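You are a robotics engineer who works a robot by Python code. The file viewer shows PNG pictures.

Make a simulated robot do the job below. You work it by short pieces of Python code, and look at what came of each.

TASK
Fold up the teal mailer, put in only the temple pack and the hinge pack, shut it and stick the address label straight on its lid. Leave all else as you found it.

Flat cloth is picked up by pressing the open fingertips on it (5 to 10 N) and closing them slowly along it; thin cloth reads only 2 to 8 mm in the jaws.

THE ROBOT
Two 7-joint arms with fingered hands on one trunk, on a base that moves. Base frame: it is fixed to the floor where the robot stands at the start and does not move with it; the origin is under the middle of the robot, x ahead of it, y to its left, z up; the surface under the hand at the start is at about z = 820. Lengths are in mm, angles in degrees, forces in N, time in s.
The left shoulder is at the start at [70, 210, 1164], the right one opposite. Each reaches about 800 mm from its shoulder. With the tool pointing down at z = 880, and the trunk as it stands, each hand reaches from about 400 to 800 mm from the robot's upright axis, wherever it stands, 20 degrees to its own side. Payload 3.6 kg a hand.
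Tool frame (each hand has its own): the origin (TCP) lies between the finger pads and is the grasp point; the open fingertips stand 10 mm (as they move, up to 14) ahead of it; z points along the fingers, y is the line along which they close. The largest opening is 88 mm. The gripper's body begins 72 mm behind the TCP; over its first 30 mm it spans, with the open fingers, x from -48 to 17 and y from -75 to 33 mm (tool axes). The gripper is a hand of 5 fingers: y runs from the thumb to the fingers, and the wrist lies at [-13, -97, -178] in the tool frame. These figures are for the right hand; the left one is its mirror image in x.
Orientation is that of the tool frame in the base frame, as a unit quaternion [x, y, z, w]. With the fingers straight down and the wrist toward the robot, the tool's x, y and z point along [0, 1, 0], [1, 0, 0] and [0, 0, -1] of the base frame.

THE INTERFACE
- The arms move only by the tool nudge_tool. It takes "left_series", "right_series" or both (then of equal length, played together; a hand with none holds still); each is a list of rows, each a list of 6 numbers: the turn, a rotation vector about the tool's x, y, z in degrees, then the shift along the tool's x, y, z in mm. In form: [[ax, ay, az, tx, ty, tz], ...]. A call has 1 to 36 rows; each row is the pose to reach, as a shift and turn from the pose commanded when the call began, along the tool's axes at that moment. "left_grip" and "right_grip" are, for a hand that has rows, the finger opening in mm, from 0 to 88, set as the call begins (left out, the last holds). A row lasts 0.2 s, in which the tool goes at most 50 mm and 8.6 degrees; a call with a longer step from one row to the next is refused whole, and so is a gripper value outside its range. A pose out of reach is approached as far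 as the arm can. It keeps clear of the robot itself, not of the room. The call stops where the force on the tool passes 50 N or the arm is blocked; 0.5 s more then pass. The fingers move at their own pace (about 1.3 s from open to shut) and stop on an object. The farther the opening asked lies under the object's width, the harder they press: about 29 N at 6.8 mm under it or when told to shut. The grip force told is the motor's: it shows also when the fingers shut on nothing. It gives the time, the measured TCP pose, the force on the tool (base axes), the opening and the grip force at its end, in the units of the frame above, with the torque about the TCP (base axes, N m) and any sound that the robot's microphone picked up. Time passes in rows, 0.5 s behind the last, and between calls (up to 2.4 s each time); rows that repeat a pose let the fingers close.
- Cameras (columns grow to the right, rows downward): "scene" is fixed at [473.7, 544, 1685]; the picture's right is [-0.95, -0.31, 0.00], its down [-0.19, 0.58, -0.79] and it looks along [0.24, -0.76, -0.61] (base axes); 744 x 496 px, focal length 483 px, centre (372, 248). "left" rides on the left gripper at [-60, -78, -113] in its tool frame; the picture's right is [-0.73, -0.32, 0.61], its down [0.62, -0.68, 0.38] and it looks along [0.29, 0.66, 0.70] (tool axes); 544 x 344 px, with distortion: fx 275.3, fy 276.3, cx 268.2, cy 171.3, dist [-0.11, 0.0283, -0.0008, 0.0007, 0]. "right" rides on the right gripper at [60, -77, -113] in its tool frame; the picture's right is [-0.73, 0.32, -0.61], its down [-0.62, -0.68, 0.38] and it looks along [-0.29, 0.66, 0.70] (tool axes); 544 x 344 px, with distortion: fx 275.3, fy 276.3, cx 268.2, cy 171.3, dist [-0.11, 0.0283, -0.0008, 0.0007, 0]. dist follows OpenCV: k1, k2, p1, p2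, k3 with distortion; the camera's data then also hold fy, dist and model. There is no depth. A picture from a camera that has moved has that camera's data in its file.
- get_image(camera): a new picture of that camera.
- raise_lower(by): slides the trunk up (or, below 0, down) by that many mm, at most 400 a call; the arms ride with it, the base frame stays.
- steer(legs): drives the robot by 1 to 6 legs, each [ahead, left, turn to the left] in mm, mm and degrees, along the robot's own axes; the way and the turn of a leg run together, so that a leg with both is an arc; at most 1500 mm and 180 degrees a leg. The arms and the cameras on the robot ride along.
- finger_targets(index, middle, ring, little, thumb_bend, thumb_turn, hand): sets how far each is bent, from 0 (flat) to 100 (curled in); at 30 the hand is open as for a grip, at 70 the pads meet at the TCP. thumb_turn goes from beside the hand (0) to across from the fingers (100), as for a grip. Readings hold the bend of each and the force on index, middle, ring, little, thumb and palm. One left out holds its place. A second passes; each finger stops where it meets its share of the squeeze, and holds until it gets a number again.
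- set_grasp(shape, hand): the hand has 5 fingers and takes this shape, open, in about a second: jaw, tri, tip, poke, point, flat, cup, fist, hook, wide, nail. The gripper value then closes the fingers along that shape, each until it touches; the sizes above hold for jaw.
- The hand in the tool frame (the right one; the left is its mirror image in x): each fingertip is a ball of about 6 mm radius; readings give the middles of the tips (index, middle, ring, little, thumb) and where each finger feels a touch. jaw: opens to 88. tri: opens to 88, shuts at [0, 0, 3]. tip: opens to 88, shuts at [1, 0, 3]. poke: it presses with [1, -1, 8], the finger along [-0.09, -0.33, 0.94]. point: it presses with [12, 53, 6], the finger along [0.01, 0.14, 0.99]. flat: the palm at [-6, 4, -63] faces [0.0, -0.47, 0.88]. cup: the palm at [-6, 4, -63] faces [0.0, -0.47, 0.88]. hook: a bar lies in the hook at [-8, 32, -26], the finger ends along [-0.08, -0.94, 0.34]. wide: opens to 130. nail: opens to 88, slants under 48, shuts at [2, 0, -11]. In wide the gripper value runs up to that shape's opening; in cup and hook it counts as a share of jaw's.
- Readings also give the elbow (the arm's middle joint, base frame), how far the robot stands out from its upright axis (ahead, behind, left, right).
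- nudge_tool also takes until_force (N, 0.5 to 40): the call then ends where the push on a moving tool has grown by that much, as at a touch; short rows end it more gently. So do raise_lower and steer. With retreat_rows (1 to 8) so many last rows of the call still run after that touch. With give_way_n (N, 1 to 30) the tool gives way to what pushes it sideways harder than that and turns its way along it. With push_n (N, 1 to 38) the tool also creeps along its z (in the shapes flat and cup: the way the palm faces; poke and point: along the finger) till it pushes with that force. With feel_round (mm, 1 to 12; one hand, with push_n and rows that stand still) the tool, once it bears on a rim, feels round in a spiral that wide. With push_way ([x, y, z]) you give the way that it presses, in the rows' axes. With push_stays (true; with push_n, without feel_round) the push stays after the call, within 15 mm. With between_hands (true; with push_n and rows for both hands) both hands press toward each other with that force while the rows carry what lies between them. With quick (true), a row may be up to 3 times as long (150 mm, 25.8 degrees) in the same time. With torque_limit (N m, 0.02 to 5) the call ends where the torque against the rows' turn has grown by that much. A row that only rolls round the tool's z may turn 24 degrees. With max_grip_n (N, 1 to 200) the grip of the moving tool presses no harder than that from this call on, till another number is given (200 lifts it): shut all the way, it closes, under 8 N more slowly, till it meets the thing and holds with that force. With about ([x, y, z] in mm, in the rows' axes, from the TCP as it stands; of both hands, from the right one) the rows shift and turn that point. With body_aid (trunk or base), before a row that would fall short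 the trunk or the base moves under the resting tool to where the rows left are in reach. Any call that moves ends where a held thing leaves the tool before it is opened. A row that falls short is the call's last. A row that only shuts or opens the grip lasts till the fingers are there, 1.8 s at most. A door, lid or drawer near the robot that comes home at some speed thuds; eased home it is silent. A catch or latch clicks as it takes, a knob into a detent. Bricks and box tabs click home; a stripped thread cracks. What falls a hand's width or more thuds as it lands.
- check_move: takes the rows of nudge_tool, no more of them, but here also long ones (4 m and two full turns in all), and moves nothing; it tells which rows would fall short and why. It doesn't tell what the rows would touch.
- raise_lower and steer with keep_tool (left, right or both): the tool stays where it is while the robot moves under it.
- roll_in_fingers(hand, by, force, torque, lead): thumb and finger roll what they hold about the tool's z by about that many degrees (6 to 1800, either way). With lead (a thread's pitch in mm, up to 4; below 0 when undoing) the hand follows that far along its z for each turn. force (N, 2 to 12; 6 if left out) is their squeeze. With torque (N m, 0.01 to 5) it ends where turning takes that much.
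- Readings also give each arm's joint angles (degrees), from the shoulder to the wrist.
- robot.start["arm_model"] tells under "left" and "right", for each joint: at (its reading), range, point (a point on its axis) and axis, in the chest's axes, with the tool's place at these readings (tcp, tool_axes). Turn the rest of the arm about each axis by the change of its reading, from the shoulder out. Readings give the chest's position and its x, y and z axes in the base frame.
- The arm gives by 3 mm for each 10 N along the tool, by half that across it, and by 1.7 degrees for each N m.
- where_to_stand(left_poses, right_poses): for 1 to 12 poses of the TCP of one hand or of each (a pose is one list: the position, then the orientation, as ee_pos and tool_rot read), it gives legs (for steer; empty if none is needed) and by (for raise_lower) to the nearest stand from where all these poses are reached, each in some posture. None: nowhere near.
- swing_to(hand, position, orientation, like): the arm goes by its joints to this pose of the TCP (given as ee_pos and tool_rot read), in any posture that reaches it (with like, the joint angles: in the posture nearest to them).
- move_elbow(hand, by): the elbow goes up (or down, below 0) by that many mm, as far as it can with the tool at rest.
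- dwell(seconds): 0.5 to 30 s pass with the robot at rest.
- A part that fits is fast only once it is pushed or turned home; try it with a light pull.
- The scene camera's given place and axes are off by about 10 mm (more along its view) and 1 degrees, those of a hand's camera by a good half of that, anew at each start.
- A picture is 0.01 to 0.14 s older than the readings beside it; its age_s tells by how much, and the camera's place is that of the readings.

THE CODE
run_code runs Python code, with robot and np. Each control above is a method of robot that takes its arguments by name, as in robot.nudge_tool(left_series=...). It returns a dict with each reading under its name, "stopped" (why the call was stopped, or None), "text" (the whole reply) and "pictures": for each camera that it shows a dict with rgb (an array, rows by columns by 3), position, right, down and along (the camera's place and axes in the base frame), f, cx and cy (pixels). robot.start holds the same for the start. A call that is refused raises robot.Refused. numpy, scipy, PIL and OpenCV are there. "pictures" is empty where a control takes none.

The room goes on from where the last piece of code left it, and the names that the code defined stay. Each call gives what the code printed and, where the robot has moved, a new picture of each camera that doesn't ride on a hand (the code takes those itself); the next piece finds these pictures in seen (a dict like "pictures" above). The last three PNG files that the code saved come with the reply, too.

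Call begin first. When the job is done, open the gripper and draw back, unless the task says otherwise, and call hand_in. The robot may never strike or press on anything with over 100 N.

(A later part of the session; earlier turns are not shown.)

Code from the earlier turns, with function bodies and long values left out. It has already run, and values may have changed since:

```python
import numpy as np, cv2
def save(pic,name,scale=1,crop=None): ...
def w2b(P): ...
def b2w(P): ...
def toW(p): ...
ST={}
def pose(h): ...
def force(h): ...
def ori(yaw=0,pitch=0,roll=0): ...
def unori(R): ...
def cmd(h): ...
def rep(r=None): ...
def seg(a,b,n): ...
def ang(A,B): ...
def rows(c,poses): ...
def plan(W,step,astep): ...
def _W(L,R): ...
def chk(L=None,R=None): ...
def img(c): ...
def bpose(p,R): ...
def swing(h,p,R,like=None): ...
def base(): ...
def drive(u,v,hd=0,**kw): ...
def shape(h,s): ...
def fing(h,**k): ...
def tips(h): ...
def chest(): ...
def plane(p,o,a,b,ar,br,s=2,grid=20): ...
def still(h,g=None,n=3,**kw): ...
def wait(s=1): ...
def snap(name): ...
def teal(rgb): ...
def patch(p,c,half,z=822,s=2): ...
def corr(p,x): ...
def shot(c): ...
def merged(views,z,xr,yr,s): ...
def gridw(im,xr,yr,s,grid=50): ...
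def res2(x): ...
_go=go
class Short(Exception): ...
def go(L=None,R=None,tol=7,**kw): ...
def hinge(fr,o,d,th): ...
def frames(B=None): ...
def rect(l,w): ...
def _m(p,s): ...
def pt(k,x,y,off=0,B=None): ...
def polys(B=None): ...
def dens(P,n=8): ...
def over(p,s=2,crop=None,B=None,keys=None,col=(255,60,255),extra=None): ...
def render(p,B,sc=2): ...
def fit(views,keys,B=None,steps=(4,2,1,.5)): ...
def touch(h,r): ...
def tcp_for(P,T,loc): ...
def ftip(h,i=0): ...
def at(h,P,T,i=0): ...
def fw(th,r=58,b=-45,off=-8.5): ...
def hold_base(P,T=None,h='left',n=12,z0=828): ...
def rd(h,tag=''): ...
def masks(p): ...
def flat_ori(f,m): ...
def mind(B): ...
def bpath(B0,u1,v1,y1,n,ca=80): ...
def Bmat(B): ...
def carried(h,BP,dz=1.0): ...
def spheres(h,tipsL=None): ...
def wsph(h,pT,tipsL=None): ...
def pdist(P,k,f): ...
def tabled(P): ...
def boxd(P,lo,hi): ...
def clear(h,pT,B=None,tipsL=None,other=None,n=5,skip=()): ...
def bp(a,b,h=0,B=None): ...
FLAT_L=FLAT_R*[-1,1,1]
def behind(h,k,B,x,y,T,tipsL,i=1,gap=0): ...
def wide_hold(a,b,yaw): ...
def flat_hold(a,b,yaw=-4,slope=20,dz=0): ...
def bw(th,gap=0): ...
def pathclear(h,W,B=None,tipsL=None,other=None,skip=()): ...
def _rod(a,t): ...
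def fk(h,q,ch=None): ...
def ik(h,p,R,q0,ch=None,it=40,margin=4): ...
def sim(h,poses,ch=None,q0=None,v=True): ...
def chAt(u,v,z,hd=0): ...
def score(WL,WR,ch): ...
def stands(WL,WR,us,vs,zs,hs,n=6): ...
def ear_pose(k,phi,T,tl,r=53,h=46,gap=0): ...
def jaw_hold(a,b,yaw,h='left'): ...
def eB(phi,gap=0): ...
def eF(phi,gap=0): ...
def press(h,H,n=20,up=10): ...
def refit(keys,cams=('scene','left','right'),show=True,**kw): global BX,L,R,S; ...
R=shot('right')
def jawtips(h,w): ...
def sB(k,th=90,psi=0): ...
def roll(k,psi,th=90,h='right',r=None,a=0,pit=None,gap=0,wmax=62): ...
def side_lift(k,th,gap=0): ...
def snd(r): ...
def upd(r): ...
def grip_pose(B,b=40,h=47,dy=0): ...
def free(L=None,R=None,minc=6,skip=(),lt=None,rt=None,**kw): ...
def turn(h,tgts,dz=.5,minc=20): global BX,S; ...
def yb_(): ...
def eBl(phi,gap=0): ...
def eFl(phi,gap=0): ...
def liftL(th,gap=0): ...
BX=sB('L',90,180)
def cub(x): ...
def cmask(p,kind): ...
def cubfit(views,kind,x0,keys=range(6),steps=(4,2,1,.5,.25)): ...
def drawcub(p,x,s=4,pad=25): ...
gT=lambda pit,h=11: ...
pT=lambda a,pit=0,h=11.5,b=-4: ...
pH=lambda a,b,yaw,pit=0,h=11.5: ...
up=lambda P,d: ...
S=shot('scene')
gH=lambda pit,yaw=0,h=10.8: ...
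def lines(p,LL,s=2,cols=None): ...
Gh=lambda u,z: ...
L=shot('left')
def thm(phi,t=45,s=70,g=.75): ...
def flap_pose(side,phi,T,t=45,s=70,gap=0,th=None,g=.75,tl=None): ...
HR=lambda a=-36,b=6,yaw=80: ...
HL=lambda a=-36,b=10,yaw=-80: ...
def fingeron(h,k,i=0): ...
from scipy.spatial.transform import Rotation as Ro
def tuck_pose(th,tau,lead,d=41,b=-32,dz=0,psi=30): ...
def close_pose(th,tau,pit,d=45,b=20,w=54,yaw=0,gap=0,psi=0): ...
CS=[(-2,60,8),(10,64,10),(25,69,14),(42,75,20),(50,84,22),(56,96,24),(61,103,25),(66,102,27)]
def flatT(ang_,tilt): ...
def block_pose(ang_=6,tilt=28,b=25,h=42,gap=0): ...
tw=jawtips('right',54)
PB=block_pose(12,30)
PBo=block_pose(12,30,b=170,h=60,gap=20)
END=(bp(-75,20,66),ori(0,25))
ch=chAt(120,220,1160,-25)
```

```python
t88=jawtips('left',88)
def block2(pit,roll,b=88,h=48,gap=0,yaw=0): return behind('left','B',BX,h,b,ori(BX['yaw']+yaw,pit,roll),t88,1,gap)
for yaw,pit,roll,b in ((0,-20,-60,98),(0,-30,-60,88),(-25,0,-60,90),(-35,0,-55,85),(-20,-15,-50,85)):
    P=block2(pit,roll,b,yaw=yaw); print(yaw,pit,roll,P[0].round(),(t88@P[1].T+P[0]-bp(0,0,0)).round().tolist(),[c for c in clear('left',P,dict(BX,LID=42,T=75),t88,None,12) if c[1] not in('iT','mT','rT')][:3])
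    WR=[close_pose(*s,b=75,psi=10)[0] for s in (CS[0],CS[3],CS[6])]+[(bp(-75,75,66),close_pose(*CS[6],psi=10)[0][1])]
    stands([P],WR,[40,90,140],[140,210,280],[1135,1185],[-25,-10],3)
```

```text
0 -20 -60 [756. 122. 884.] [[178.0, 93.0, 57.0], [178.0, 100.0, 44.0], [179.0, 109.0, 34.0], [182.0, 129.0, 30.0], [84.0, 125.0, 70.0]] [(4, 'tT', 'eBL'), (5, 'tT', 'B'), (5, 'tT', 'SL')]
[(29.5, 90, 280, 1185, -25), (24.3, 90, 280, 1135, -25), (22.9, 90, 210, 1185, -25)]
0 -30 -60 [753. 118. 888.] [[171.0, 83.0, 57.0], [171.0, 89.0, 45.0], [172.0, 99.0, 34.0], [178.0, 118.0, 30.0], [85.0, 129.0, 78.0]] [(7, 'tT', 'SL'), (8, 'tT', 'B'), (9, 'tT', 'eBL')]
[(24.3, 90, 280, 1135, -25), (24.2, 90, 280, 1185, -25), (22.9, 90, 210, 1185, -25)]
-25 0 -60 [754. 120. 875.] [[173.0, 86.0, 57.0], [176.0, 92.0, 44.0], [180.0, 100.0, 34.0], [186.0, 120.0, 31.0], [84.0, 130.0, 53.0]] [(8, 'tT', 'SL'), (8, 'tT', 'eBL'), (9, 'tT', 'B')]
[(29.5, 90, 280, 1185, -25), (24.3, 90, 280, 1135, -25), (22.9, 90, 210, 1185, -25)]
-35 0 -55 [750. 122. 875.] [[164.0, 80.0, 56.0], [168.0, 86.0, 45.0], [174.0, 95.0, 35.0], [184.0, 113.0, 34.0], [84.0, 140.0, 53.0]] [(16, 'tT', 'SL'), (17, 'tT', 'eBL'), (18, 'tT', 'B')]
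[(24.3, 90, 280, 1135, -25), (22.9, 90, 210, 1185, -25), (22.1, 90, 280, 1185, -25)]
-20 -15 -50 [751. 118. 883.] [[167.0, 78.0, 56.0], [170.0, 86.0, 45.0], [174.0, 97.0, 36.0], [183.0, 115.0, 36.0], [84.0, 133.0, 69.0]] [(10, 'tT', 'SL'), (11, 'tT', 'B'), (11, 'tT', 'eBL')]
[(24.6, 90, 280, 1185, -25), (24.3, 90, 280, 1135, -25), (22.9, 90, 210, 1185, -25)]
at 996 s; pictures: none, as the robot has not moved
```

```python
def block2(pit,roll,b=88,h=55,gap=0,yaw=0):
    T=ori(BX['yaw']+yaw,pit,roll); return (pt('B',h,b,-7.5-gap)-T@t88[0],T)
for yaw,pit,roll,b in ((0,-20,-60,92),(0,-30,-60,85),(-25,0,-60,88),(-35,0,-55,82),(-20,-15,-50,80),(-10,-20,-50,84)):
    P=block2(pit,roll,b,yaw=yaw); print(yaw,pit,roll,P[0].round(),(t88@P[1].T+P[0]-bp(0,0,0)).round().tolist(),[c for c in clear('left',P,dict(BX,LID=42,T=75),t88,None,12) if c[1] not in('iT','mT','rT')][:3])
    WR=[close_pose(*s,b=75,psi=10)[0] for s in (CS[0],CS[3],CS[6])]+[(bp(-75,75,66),close_pose(*CS[6],psi=10)[0][1])]
    stands([P],WR,[20,60,100],[220,280,340],[1185],[-25,-12],3)
```

```text
0 -20 -60 [661. 121. 882.] [[83.0, 93.0, 55.0], [83.0, 99.0, 42.0], [84.0, 109.0, 32.0], [87.0, 129.0, 28.0], [-11.0, 125.0, 68.0]] [(0, 'tT', 'SL'), (3, 'i', 'B'), (4, 'tT', 'S2L')]
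[(29.5, 100, 340, 1185, -25), (29.0, 60, 340, 1185, -25), (27.4, 100, 280, 1185, -25)]
0 -30 -60 [665. 121. 885.] [[83.0, 86.0, 55.0], [83.0, 92.0, 42.0], [84.0, 102.0, 32.0], [90.0, 121.0, 28.0], [-3.0, 132.0, 76.0]] [(4, 'i', 'B'), (6, 'tT', 'SL'), (8, 'lT', 'B')]
[(29.5, 100, 340, 1185, -25), (29.0, 60, 340, 1185, -25), (27.4, 100, 280, 1185, -25)]
-25 0 -60 [664. 123. 873.] [[83.0, 89.0, 55.0], [86.0, 95.0, 42.0], [90.0, 103.0, 32.0], [96.0, 123.0, 28.0], [-6.0, 134.0, 51.0]] [(3, 'i', 'B'), (7, 'i', 'LID'), (8, 'i', 'eBL')]
[(29.5, 100, 340, 1185, -25), (29.0, 60, 340, 1185, -25), (27.4, 100, 280, 1185, -25)]
-35 0 -55 [669. 125. 874.] [[83.0, 83.0, 55.0], [88.0, 89.0, 43.0], [93.0, 98.0, 33.0], [103.0, 116.0, 32.0], [3.0, 143.0, 51.0]] [(4, 'i', 'B'), (9, 'i', 'LID'), (12, 'm', 'B')]
[(29.5, 100, 340, 1185, -25), (29.0, 60, 340, 1185, -25), (27.4, 100, 280, 1185, -25)]
-20 -15 -50 [668. 120. 882.] [[83.0, 81.0, 55.0], [86.0, 89.0, 44.0], [90.0, 99.0, 35.0], [99.0, 118.0, 35.0], [1.0, 136.0, 68.0]] [(4, 'i', 'B'), (9, 'i', 'LID'), (10, 'tT', 'SL')]
[(29.5, 100, 340, 1185, -25), (29.0, 60, 340, 1185, -25), (27.4, 100, 280, 1185, -25)]
-10 -20 -50 [665. 120. 885.] [[83.0, 85.0, 55.0], [84.0, 93.0, 44.0], [87.0, 104.0, 35.0], [94.0, 124.0, 35.0], [-4.0, 130.0, 74.0]] [(4, 'i', 'B'), (5, 'tT', 'SL'), (6, 'tT', 'S2L')]
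[(29.5, 100, 340, 1185, -25), (29.0, 60, 340, 1185, -25), (27.4, 100, 280, 1185, -25)]
at 996 s; pictures: none, as the robot has not moved
```

```python
p,T=pose('right'); ex=frames(BX)['T'][1]
free(R=[(p+60*ex,T),(np.array([570,-40,1110.]),ori(10,30,15))],step=20,hold=1)
p,T=pose('left')
free(L=(p+[0,0,14],T),step=5,hold=1,minc=-5,skip=('base','table'))
free(L=[(bp(-31,58,55),T),(bp(-42,55,95),T),(bp(-62,55,115),T),(np.array([520,200,965.]),ori(-35,2,-10))],step=22,hold=1,minc=4)
drive(70,300,-22)
refit(['u','v','yaw','LID','T','FL','FR'])
```

```text
free (17, 'right', 'rT', 'T', [662.0, -25.0, 1072.0])
free (8, 'left', 't', 'F', [595.0, 67.0, 838.0])
free (7, 'left', 't', 'F', [594.0, 69.0, 853.0])
L p[540.2, 169.2, 964.4] o[-57.1, 2.2, -9.8] F[-0.1, -0.0, 0.5] w12.3 ff[0.1, 0.1, 0.1, 0.0, 0.1, 0.1] j[80, 47, -92, 117, 59, -48, 47]
R p[499.4, -69.2, 1112.0] o[-12.2, 30.2, 14.8] F[0.8, -0.3, -0.3] w44.2 ff[0.0, 0.0, 0.0, 0.1, 0.1, 0.0] j[54, 64, -49, 131, 33, -57, 69]
base (array([ 70. , 295.4]), -21.799999999999997)
fit {'u': 625.5, 'v': 10.7, 'yaw': 0.1, 'LID': -2.0, 'T': 60.0, 'FL': 106.0, 'FR': 93.0} 12517
at 1005 s; pictures: scene, a.png, l.png, r.png
```

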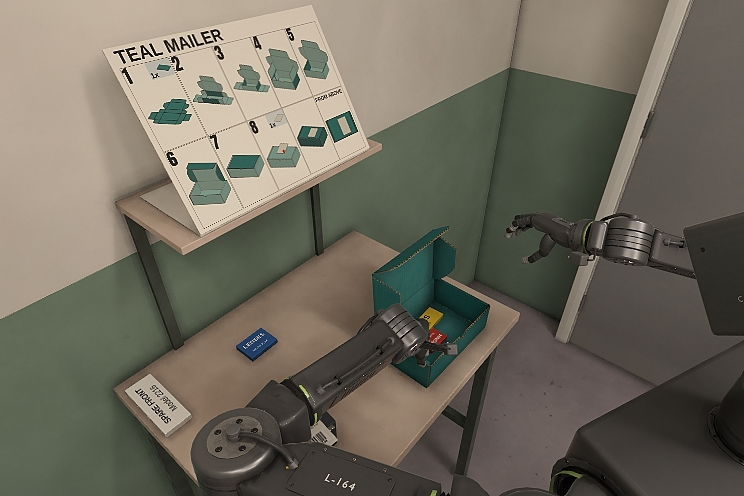

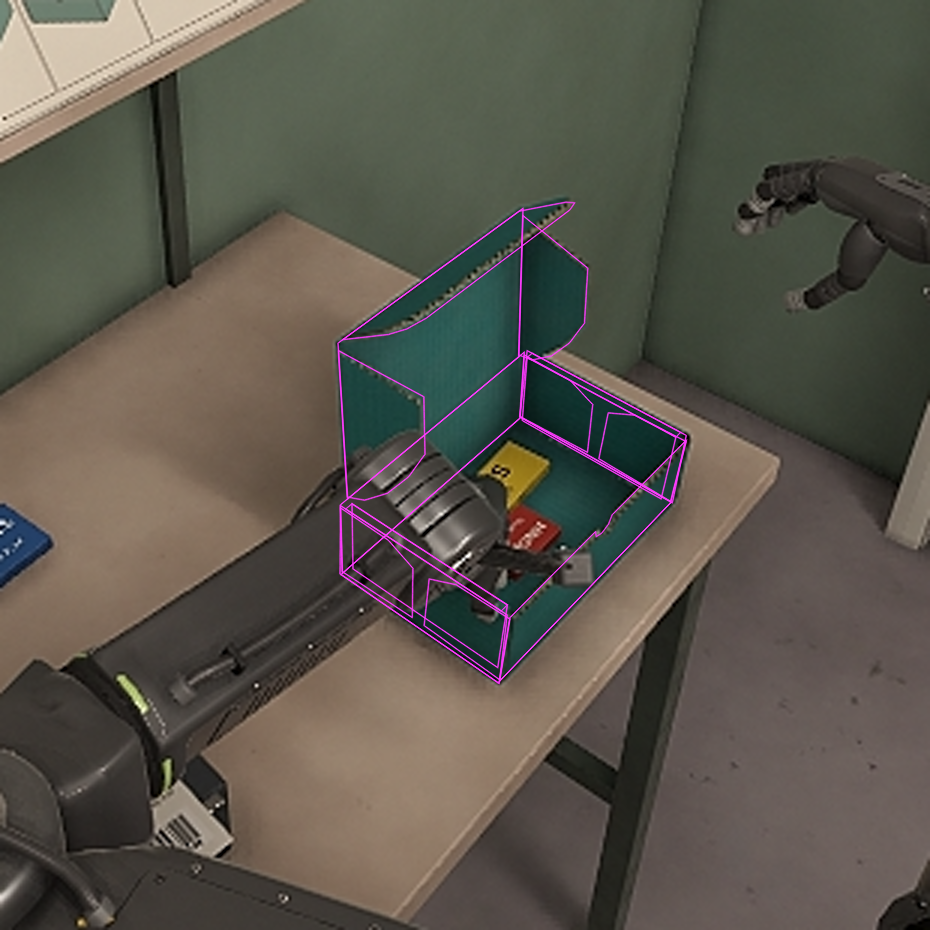

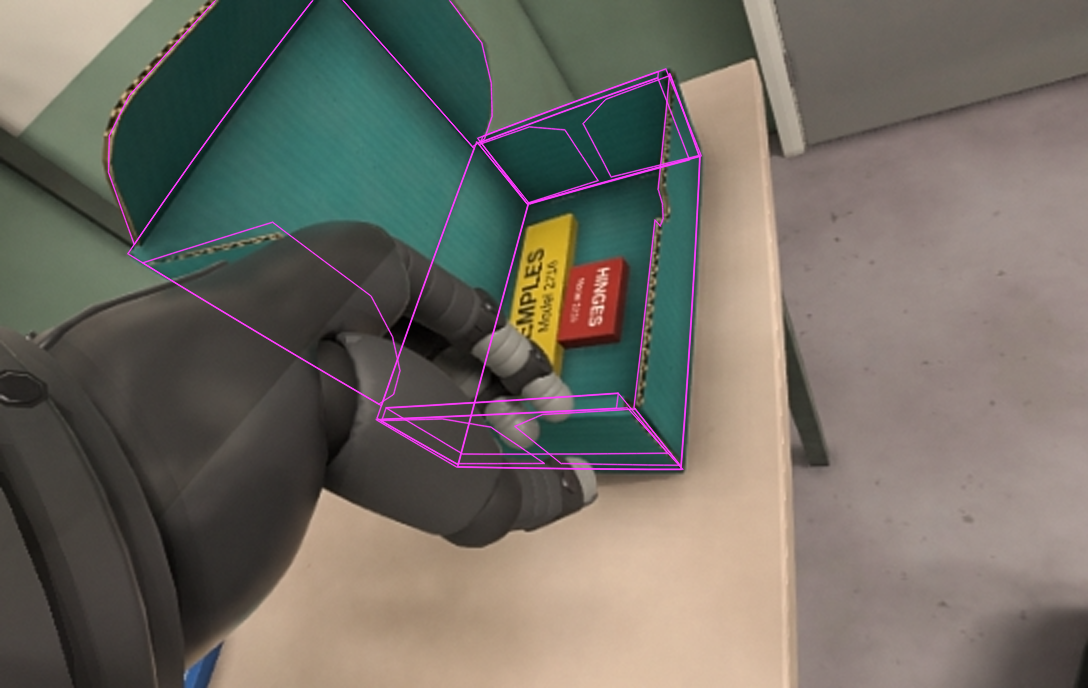

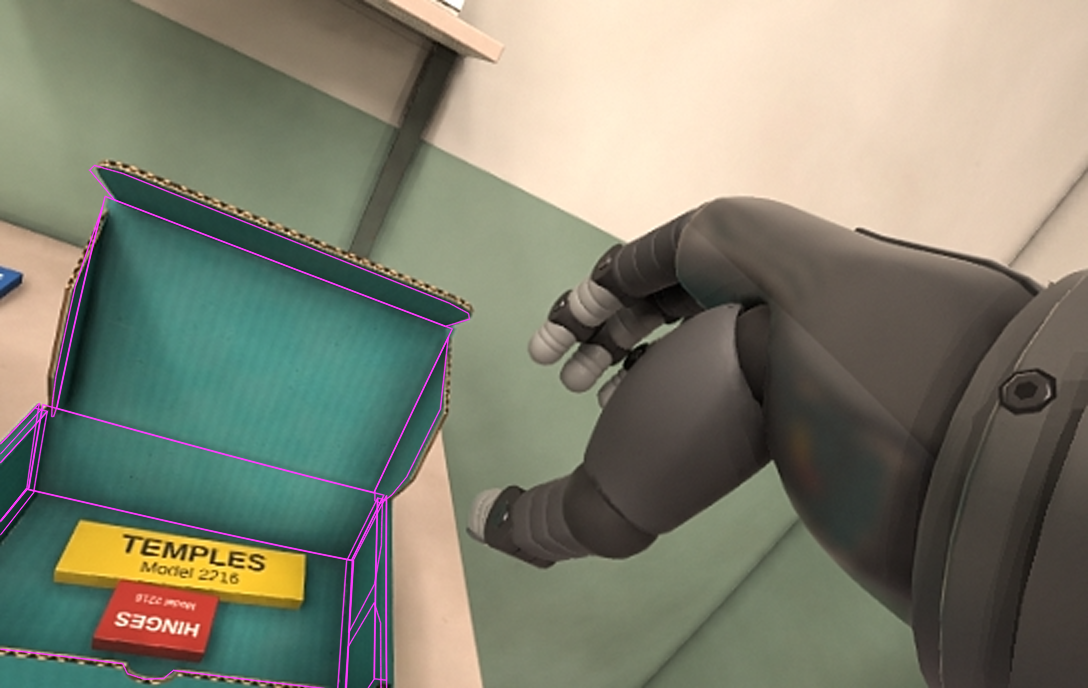

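```python
BX.update(u=625,v=10,yaw=0.4,FL=103,FR=92)
bk=lambda b,gap,h=57:block2(-32,-58,b=b,h=h,gap=gap)
W=[(np.array([600,235,960.]),ori(-25,-12,-38)),bk(165,15,85),bk(135,14),bk(83,10)]
sim('left',W)
free(L=W,lg=88,step=22,hold=1,lt=t88,minc=5)
go(L=bk(82,2),step=4,hold=1,quiet=True); print((tips('left')-bp(0,0,0)).round(1).tolist(),ST['left_finger forces'])
cp=lambda th,tau,pit,**k:close_pose(th,tau,pit,**dict(dict(b=78,psi=8),**k))
W=[(np.array([600,40,1125.]),ori(0,15,8)),cp(-2,60,6,gap=25)[0],cp(-2,60,6,gap=7)[0]]
sim('right',W+[cp(*s)[0] for s in CS[1:]])
free(R=W,rg=54,step=22,hold=1,rt=tw,minc=4)
refit([]); print(fingeron('right','T',4))
```

```text
[600. 235. 960.] [ 74.  60. -89. 105.  90. -37.  45.] 0.0 elb [ 469.  631. 1160.] wr [ 602.  377. 1105.]
[683. 202. 917.] [ 60.  44. -76.  70. 128. -38.  16.] 0.0 elb [ 482.  566. 1093.] wr [ 693.  380. 1013.]
[681. 172. 889.] [ 58.  38. -76.  64. 128. -36.  13.] 0.0 elb [ 484.  535. 1077.] wr [692. 350. 985.]
[677. 120. 889.] [ 60.  31. -78.  59. 126. -34.  17.] 0.0 elb [ 491.  495. 1075.] wr [688. 298. 985.]
free (7, 'left', 'tT', 'SL', [677.0, 120.0, 889.0])
[[85.9, 81.7, 56.7], [85.9, 88.6, 43.1], [87.5, 97.8, 32.9], [93.9, 117.2, 30.1], [0.7, 129.9, 80.6]] [0.0, 0.0, 0.0, 0.0, 0.0, 0.0]
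[ 600.   40. 1125.] [ 78.  34. -64. 104.  53. -69.  49.] 0.1 elb [ 246. -164. 1167.] wr [ 460.    7. 1268.]
[ 725.   89. 1097.] [ 87.   6. -71.  55.  64. -61.  28.] 0.0 elb [ 340.  -43. 1200.] wr [ 611.   50. 1260.]
[ 715.   88. 1082.] [ 86.   9. -74.  60.  64. -60.  32.] 0.0 elb [ 334.  -58. 1195.] wr [ 601.   50. 1245.]
[ 673.   88. 1067.] [ 84.  19. -78.  81.  57. -58.  46.] 0.0 elb [ 304. -106. 1182.] wr [ 548.   50. 1222.]
[ 631.   88. 1044.] [ 81.  28. -81.  97.  47. -56.  57.] 0.0 elb [ 273. -139. 1166.] wr [ 495.   50. 1190.]
[ 595.   88. 1007.] [ 73.  34. -83. 109.  30. -53.  68.] 0.0 elb [ 240. -161. 1135.] wr [ 444.   49. 1137.]
[585.  88. 981.] [ 69.  36. -84. 111.  22. -52.  71.] 0.0 elb [ 228. -163. 1116.] wr [ 430.   49. 1107.]
[584.  88. 960.] [ 65.  36. -84. 110.  15. -49.  73.] 0.0 elb [ 222. -160. 1099.] wr [ 425.   49. 1080.]
[585.  88. 945.] [ 63.  35. -84. 108.  11. -48.  75.] 0.0 elb [ 218. -157. 1088.] wr [ 424.   49. 1062.]
[581.  88. 933.] [ 59.  36. -84. 109.   5. -46.  77.] 0.0 elb [ 210. -156. 1076.] wr [ 416.   49. 1044.]
free (6, 'right', 'tT', 'T', [715.0, 88.0, 1082.0])
[ 46.5  78.1 -15.1]
at 1014 s; pictures: scene, a.png, l.png, r.png
```

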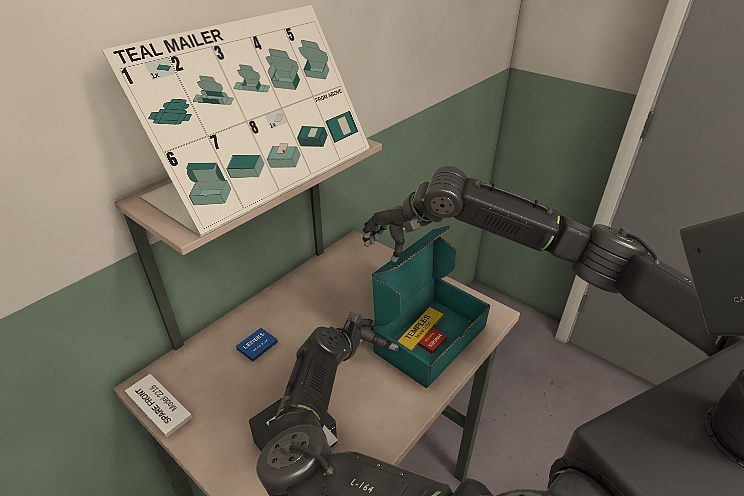

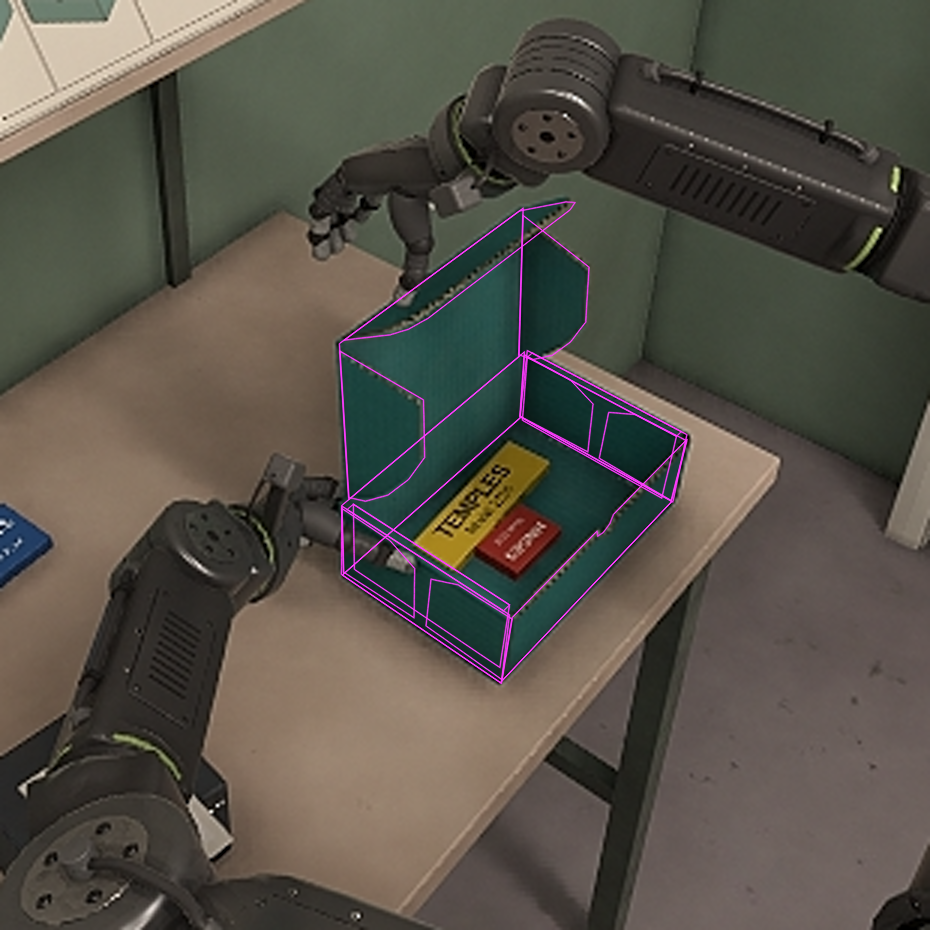

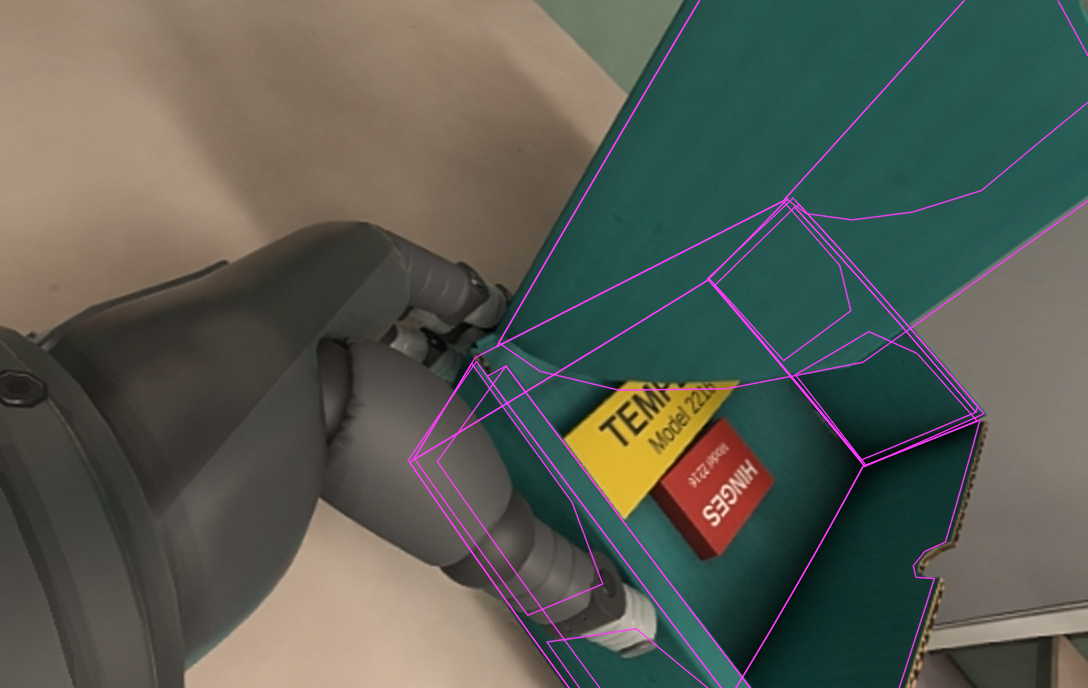

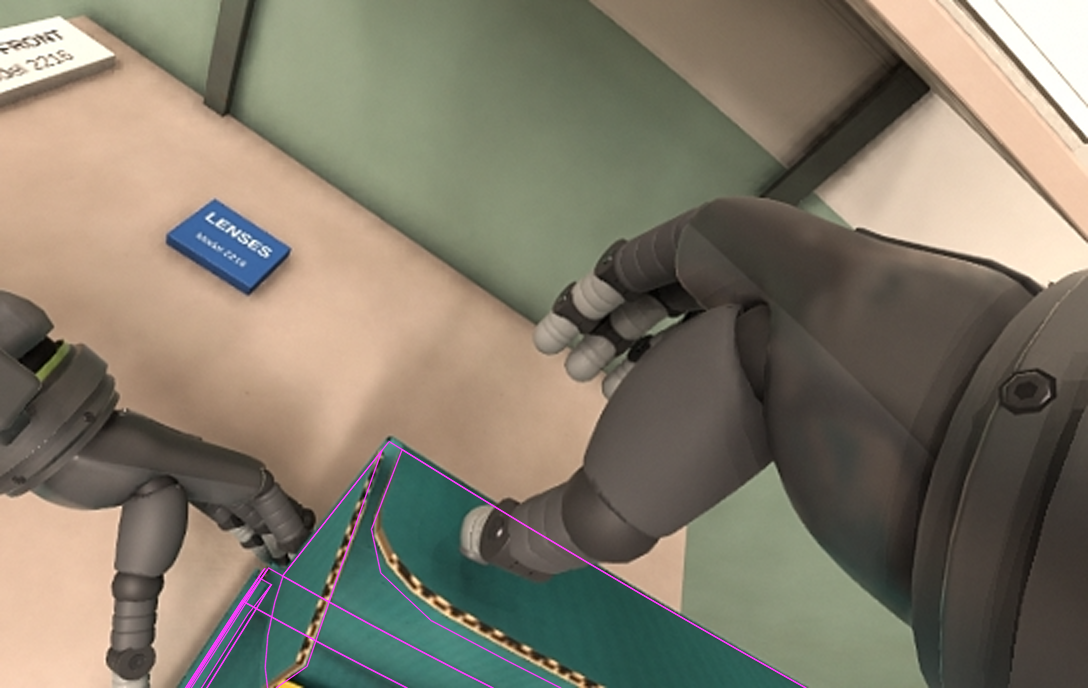

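```python
W=[cp(*s,d=43)[0] for s in ((-2,60,6),(3,63,8),(10,65,10),(18,68,12),(25,70,14))]
r=_go(R=W,step=8,astep=4,hold=1,quiet=True,until_force=7); rd('right'); print(r['stopped'])
refit(['u','v','yaw','LID','T'],LID=25,T=69); print(fingeron('right','T',4),ST['left_finger forces'])
```

```text
F [ 0.2 -0.9  1.9] ff [0.0, 0.0, 0.1, 0.0, 2.1, 0.1] | other [0.2 1.1 0. ]
None
fit {'u': 622, 'v': 13, 'yaw': 0.0, 'LID': 25, 'T': 55} 8556
[41.1 75.6  5.2] [0.1, 0.1, 0.0, 0.0, 0.0, 0.0]
at 1019 s; pictures: scene, a.png, l.png, r.png
```

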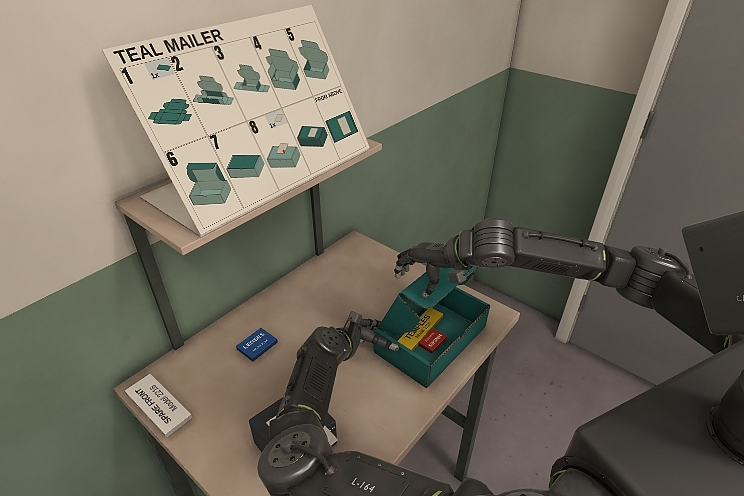

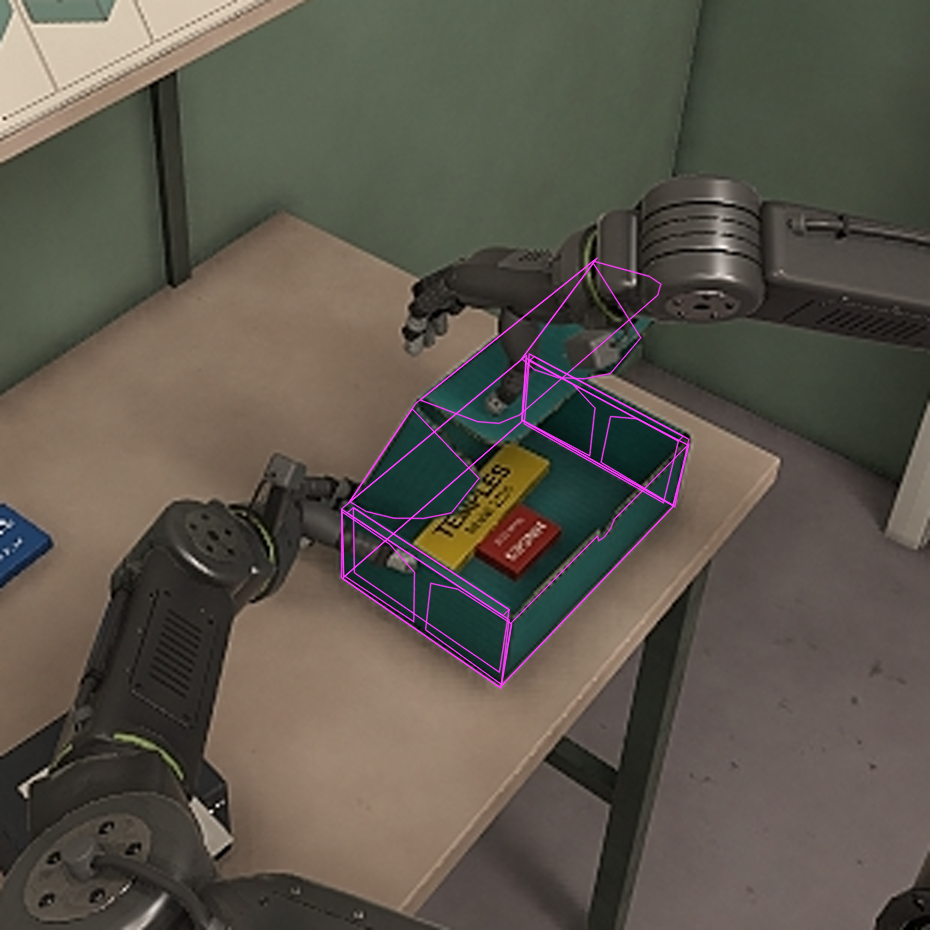

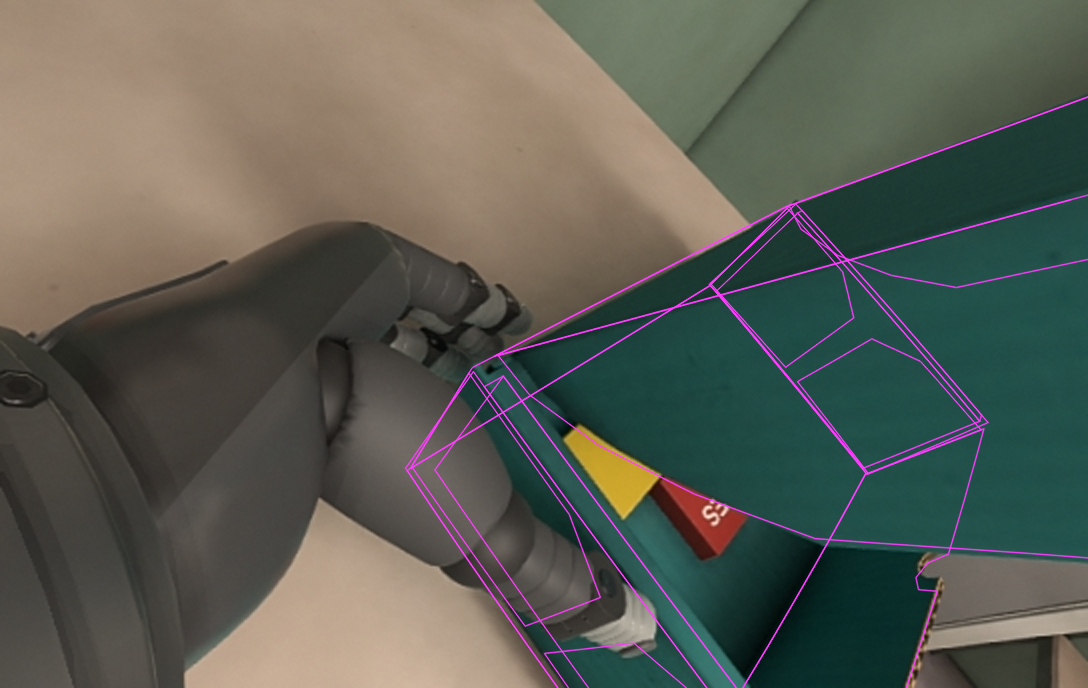

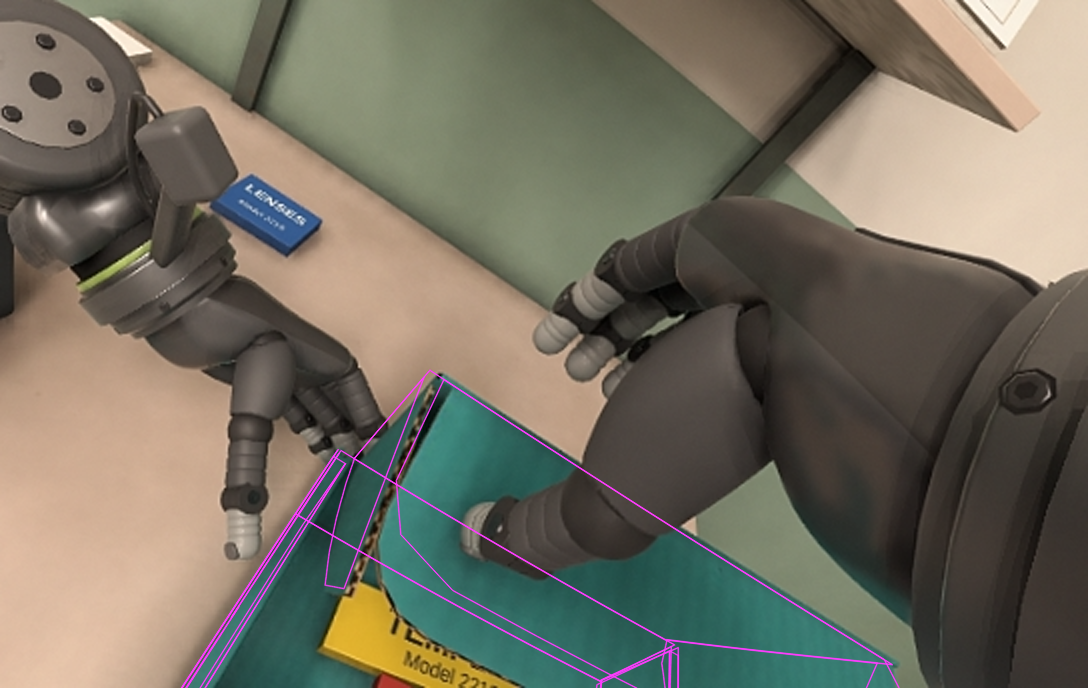

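```python
BX.update(u=625,v=10,yaw=0.4)
W=[cp(*s,d=43)[0] for s in ((32,72,16),(39,75,19),(46,79,21))]
r=_go(R=W,step=8,astep=4,hold=1,quiet=True,until_force=7); rd('right'); print(r['stopped'])
refit([],LID=46,T=78); print(fingeron('right','T',4),fingeron('right','LID',1),ST['left_finger forces'])
```

```text
F [-0.8 -0.5  2.3] ff [0.1, 0.0, 0.0, 0.0, 2.6, 0.0] | other [ 0.9  0.4 -0.6]
None
[46.2 78.6 -9.7] [135.7  70.9 -18. ] [0.0, 0.0, 0.0, 0.1, 0.1, 0.1]
at 1022 s; pictures: scene, a.png, l.png, r.png
```

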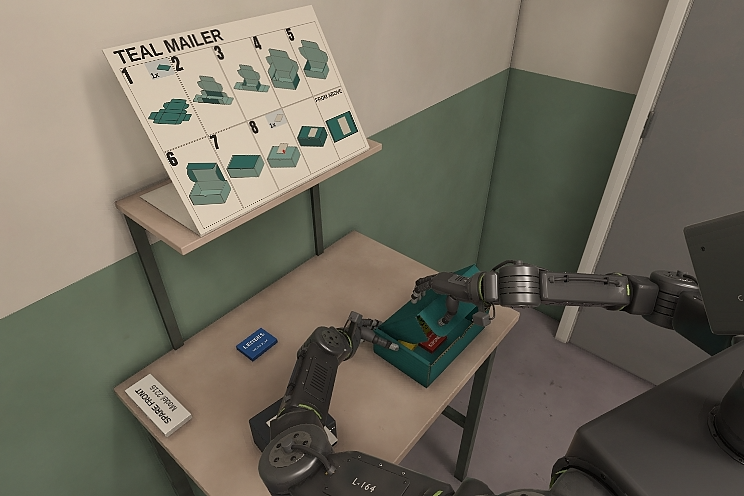

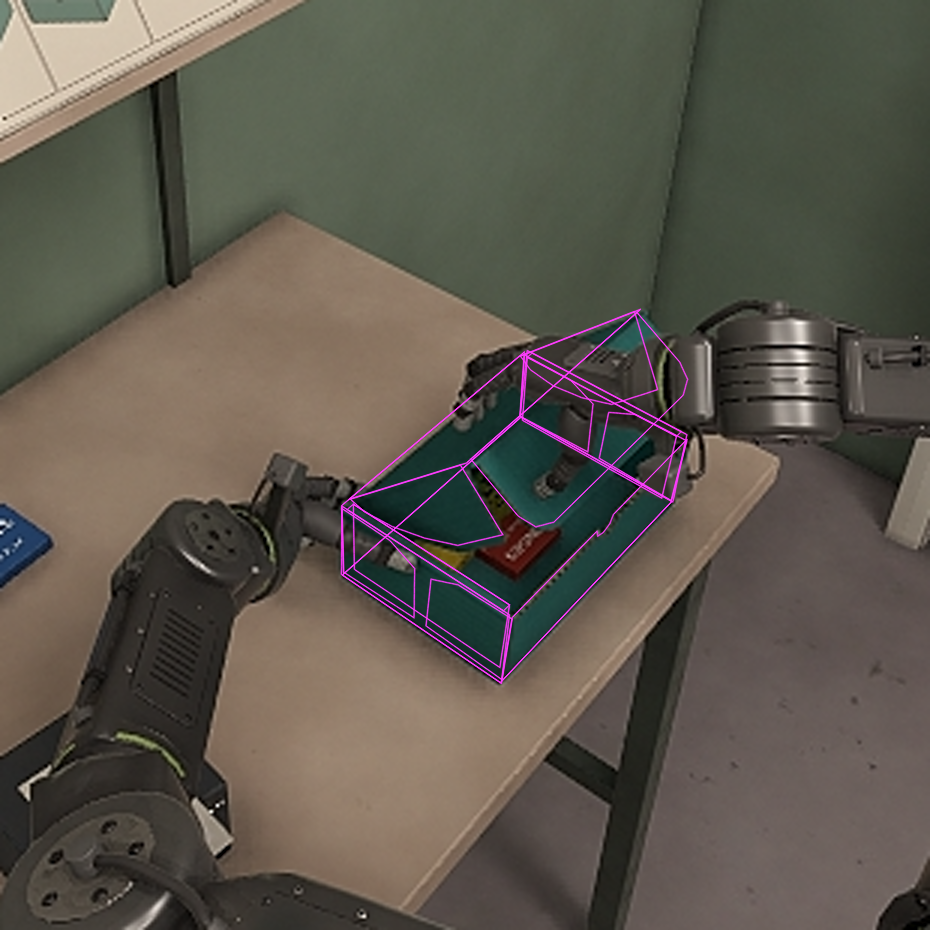

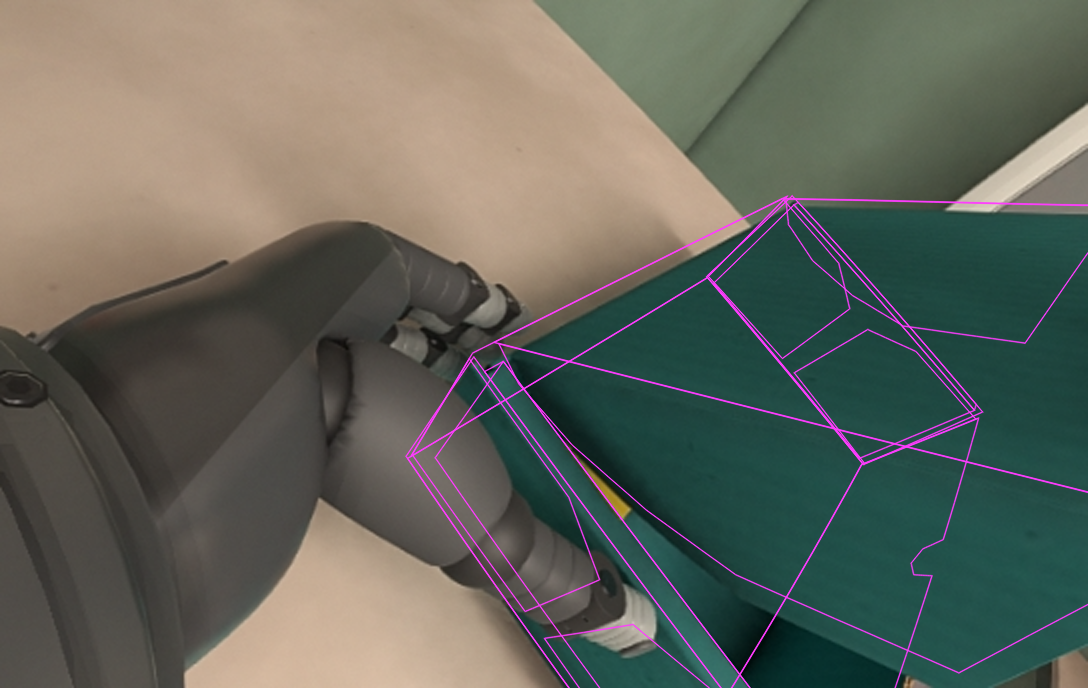

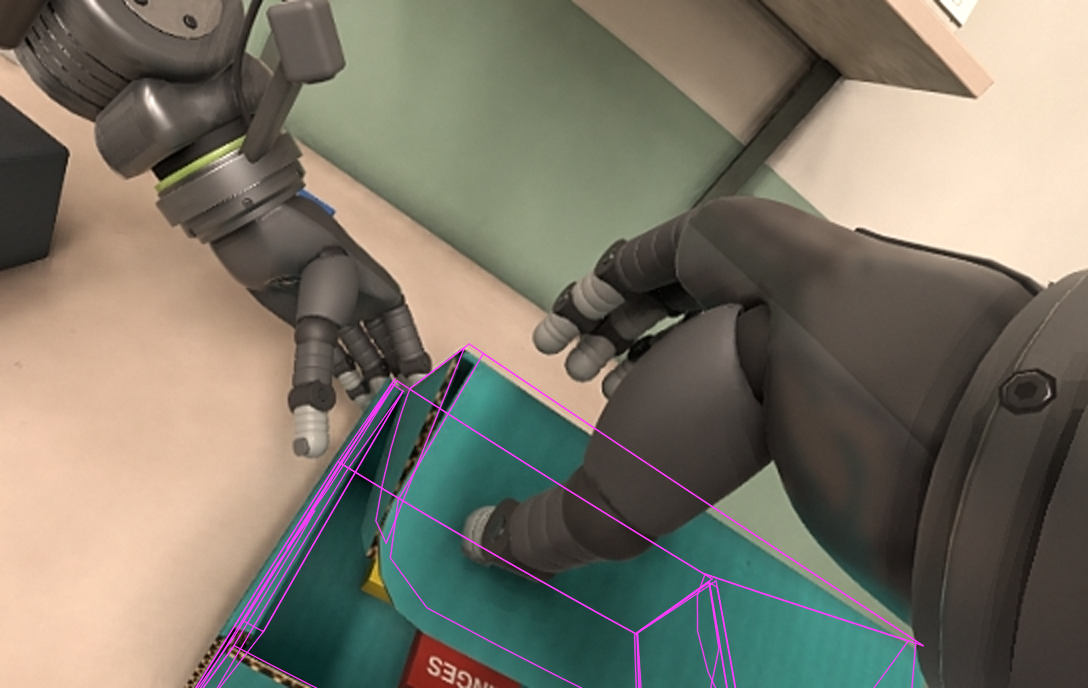

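```python
W=[cp(*s,d=43)[0] for s in ((49,86,22),(52,94,23),(54,101,24))]
r=_go(R=W,step=5,astep=4,hold=1,quiet=True,until_force=12); rd('right'); print(r['stopped'])
refit([],LID=54,T=98); print(fingeron('right','T',4),fingeron('right','LID',1),ST['left_finger forces'])
save(S,'s.png',6,crop=(370,250,510,400))
```

```text
F [-3.2  0.6  2.3] ff [0.0, 0.1, 0.1, 0.1, 3.9, 0.0] | other [ 1.6 -1.1  0.3]
None
[46.3 76.3 -2.7] [108.2  68.6 -12.5] [0.6, 1.0, 0.0, 0.0, 0.1, 0.1]
at 1025 s; pictures: scene, l.png, r.png, s.png
```

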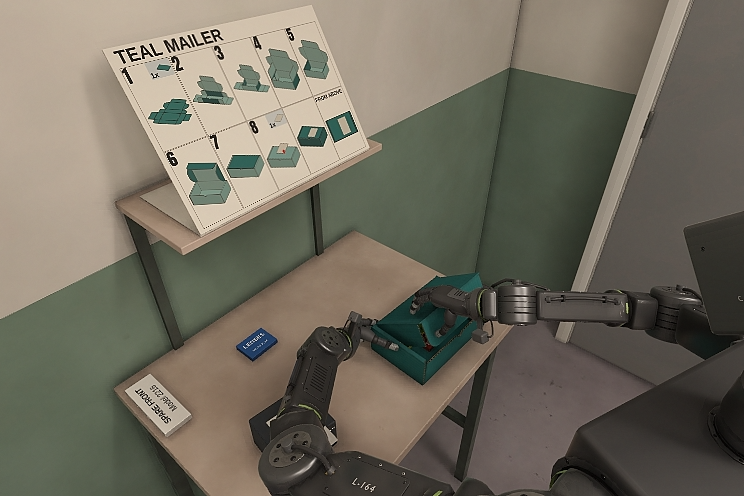

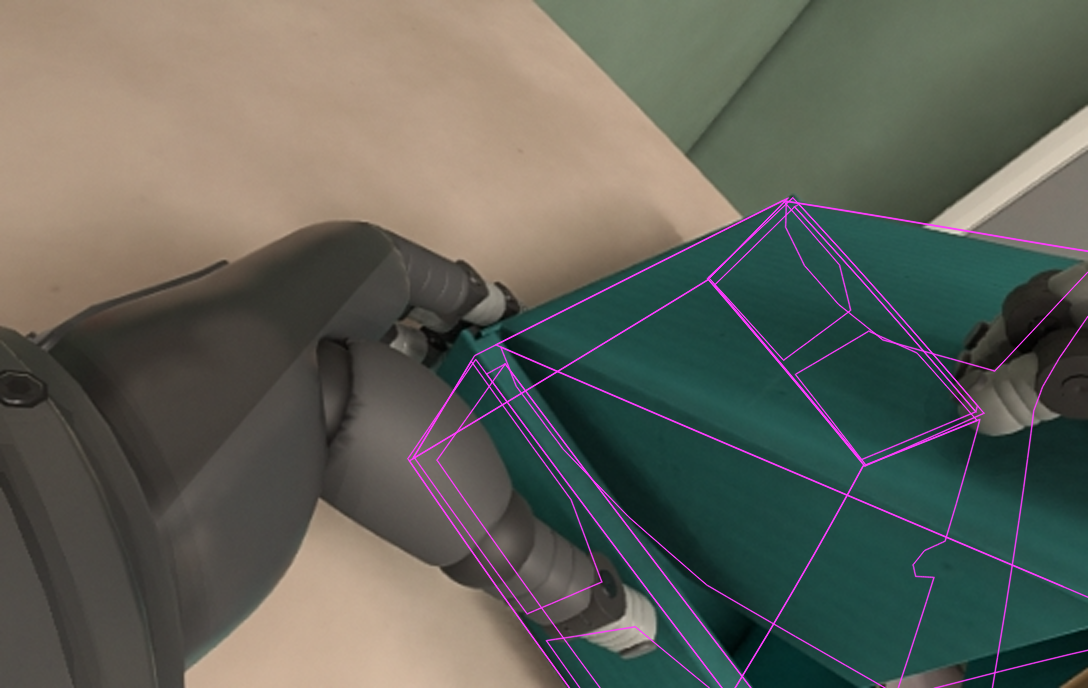

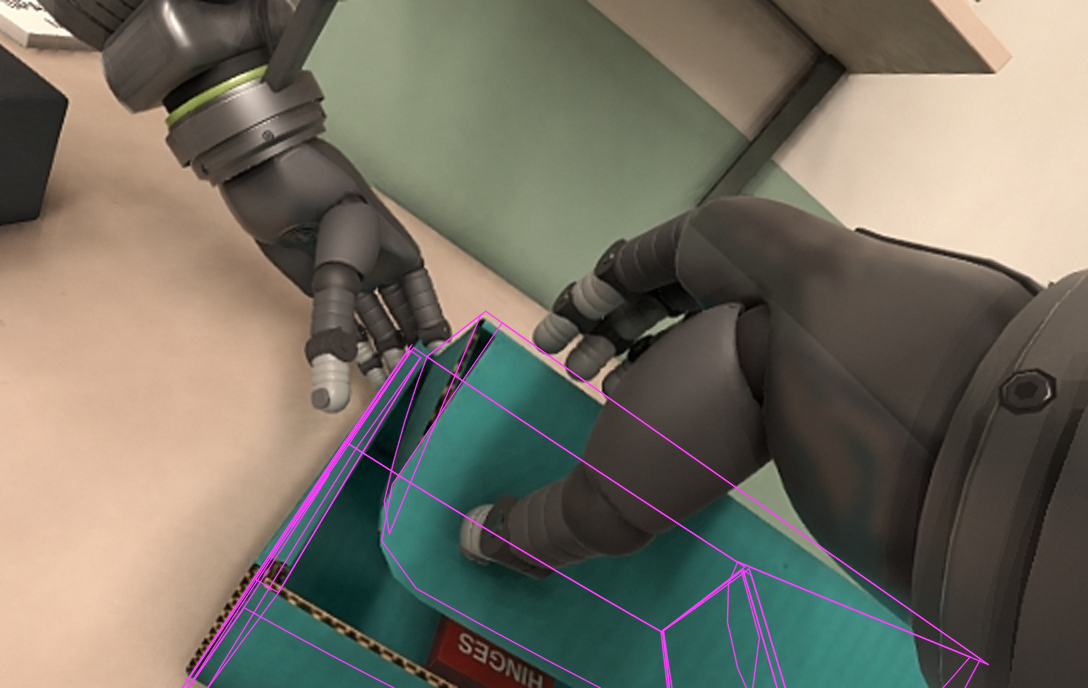

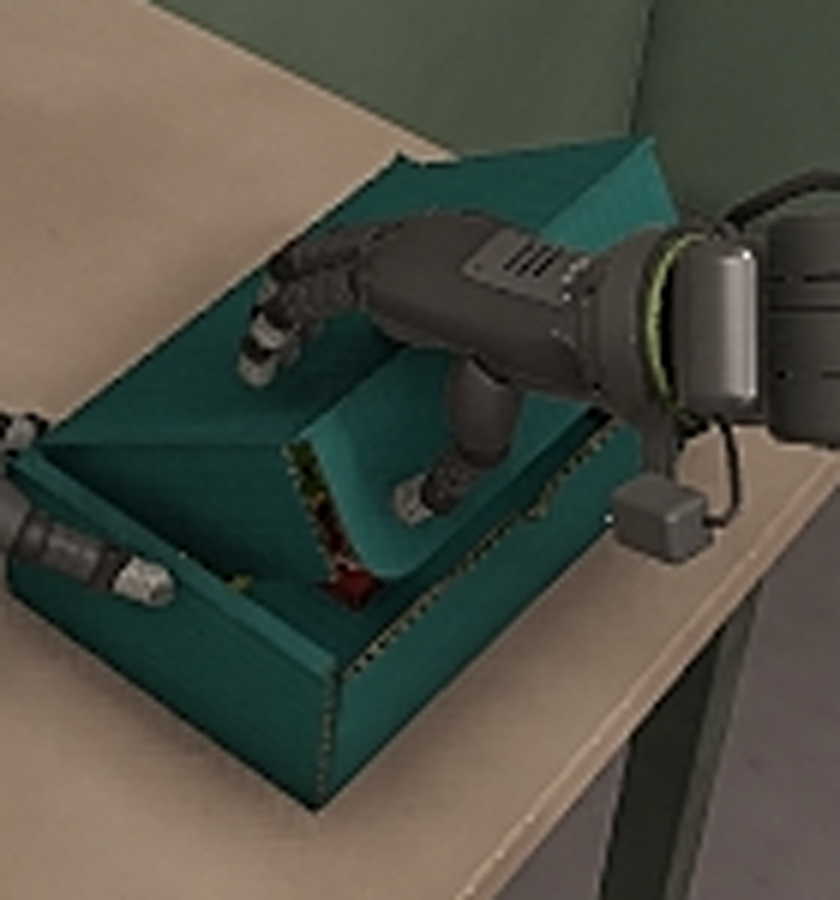

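```python
BX.update(u=630,LID=55,T=92)
BX=fit([S,L],['u','v','yaw','LID']); BX={k:float(v) for k,v in BX.items()}
for tau in (88,90,92,94,96): 
    BX['T']=tau; print(tau,fingeron('right','T',4))
BX['T']=92
print((tips('left')[:2]-bp(0,0,0)).round(1), fingeron('left','B',0),fingeron('left','B',1))
save(over(S,6,(370,250,510,400),keys=['base','F','LID','T','SL','SR']),'a.png'); save(over(R,3,(60,130,400,344),keys=['F','LID','T','S2L']),'r.png'); save(over(L,2,keys=['F','LID','S2L','B']),'l.png')
```

```text
fit {'u': 627.5, 'v': 16.5, 'yaw': -1.2, 'LID': 55} 2883
88 [46.4 67.9  1. ]
90 [46.4 67.9 -0.6]
92 [46.4 67.9 -2.2]
94 [46.3 67.9 -3.8]
96 [46.1 67.9 -5.4]
[[83.8 75.4 55.8]
 [84.5 82.  44.6]] [56.  77.1 -5.8] [44.8 83.7 -6.7]
at 1025 s; pictures: a.png, r.png, l.png
```

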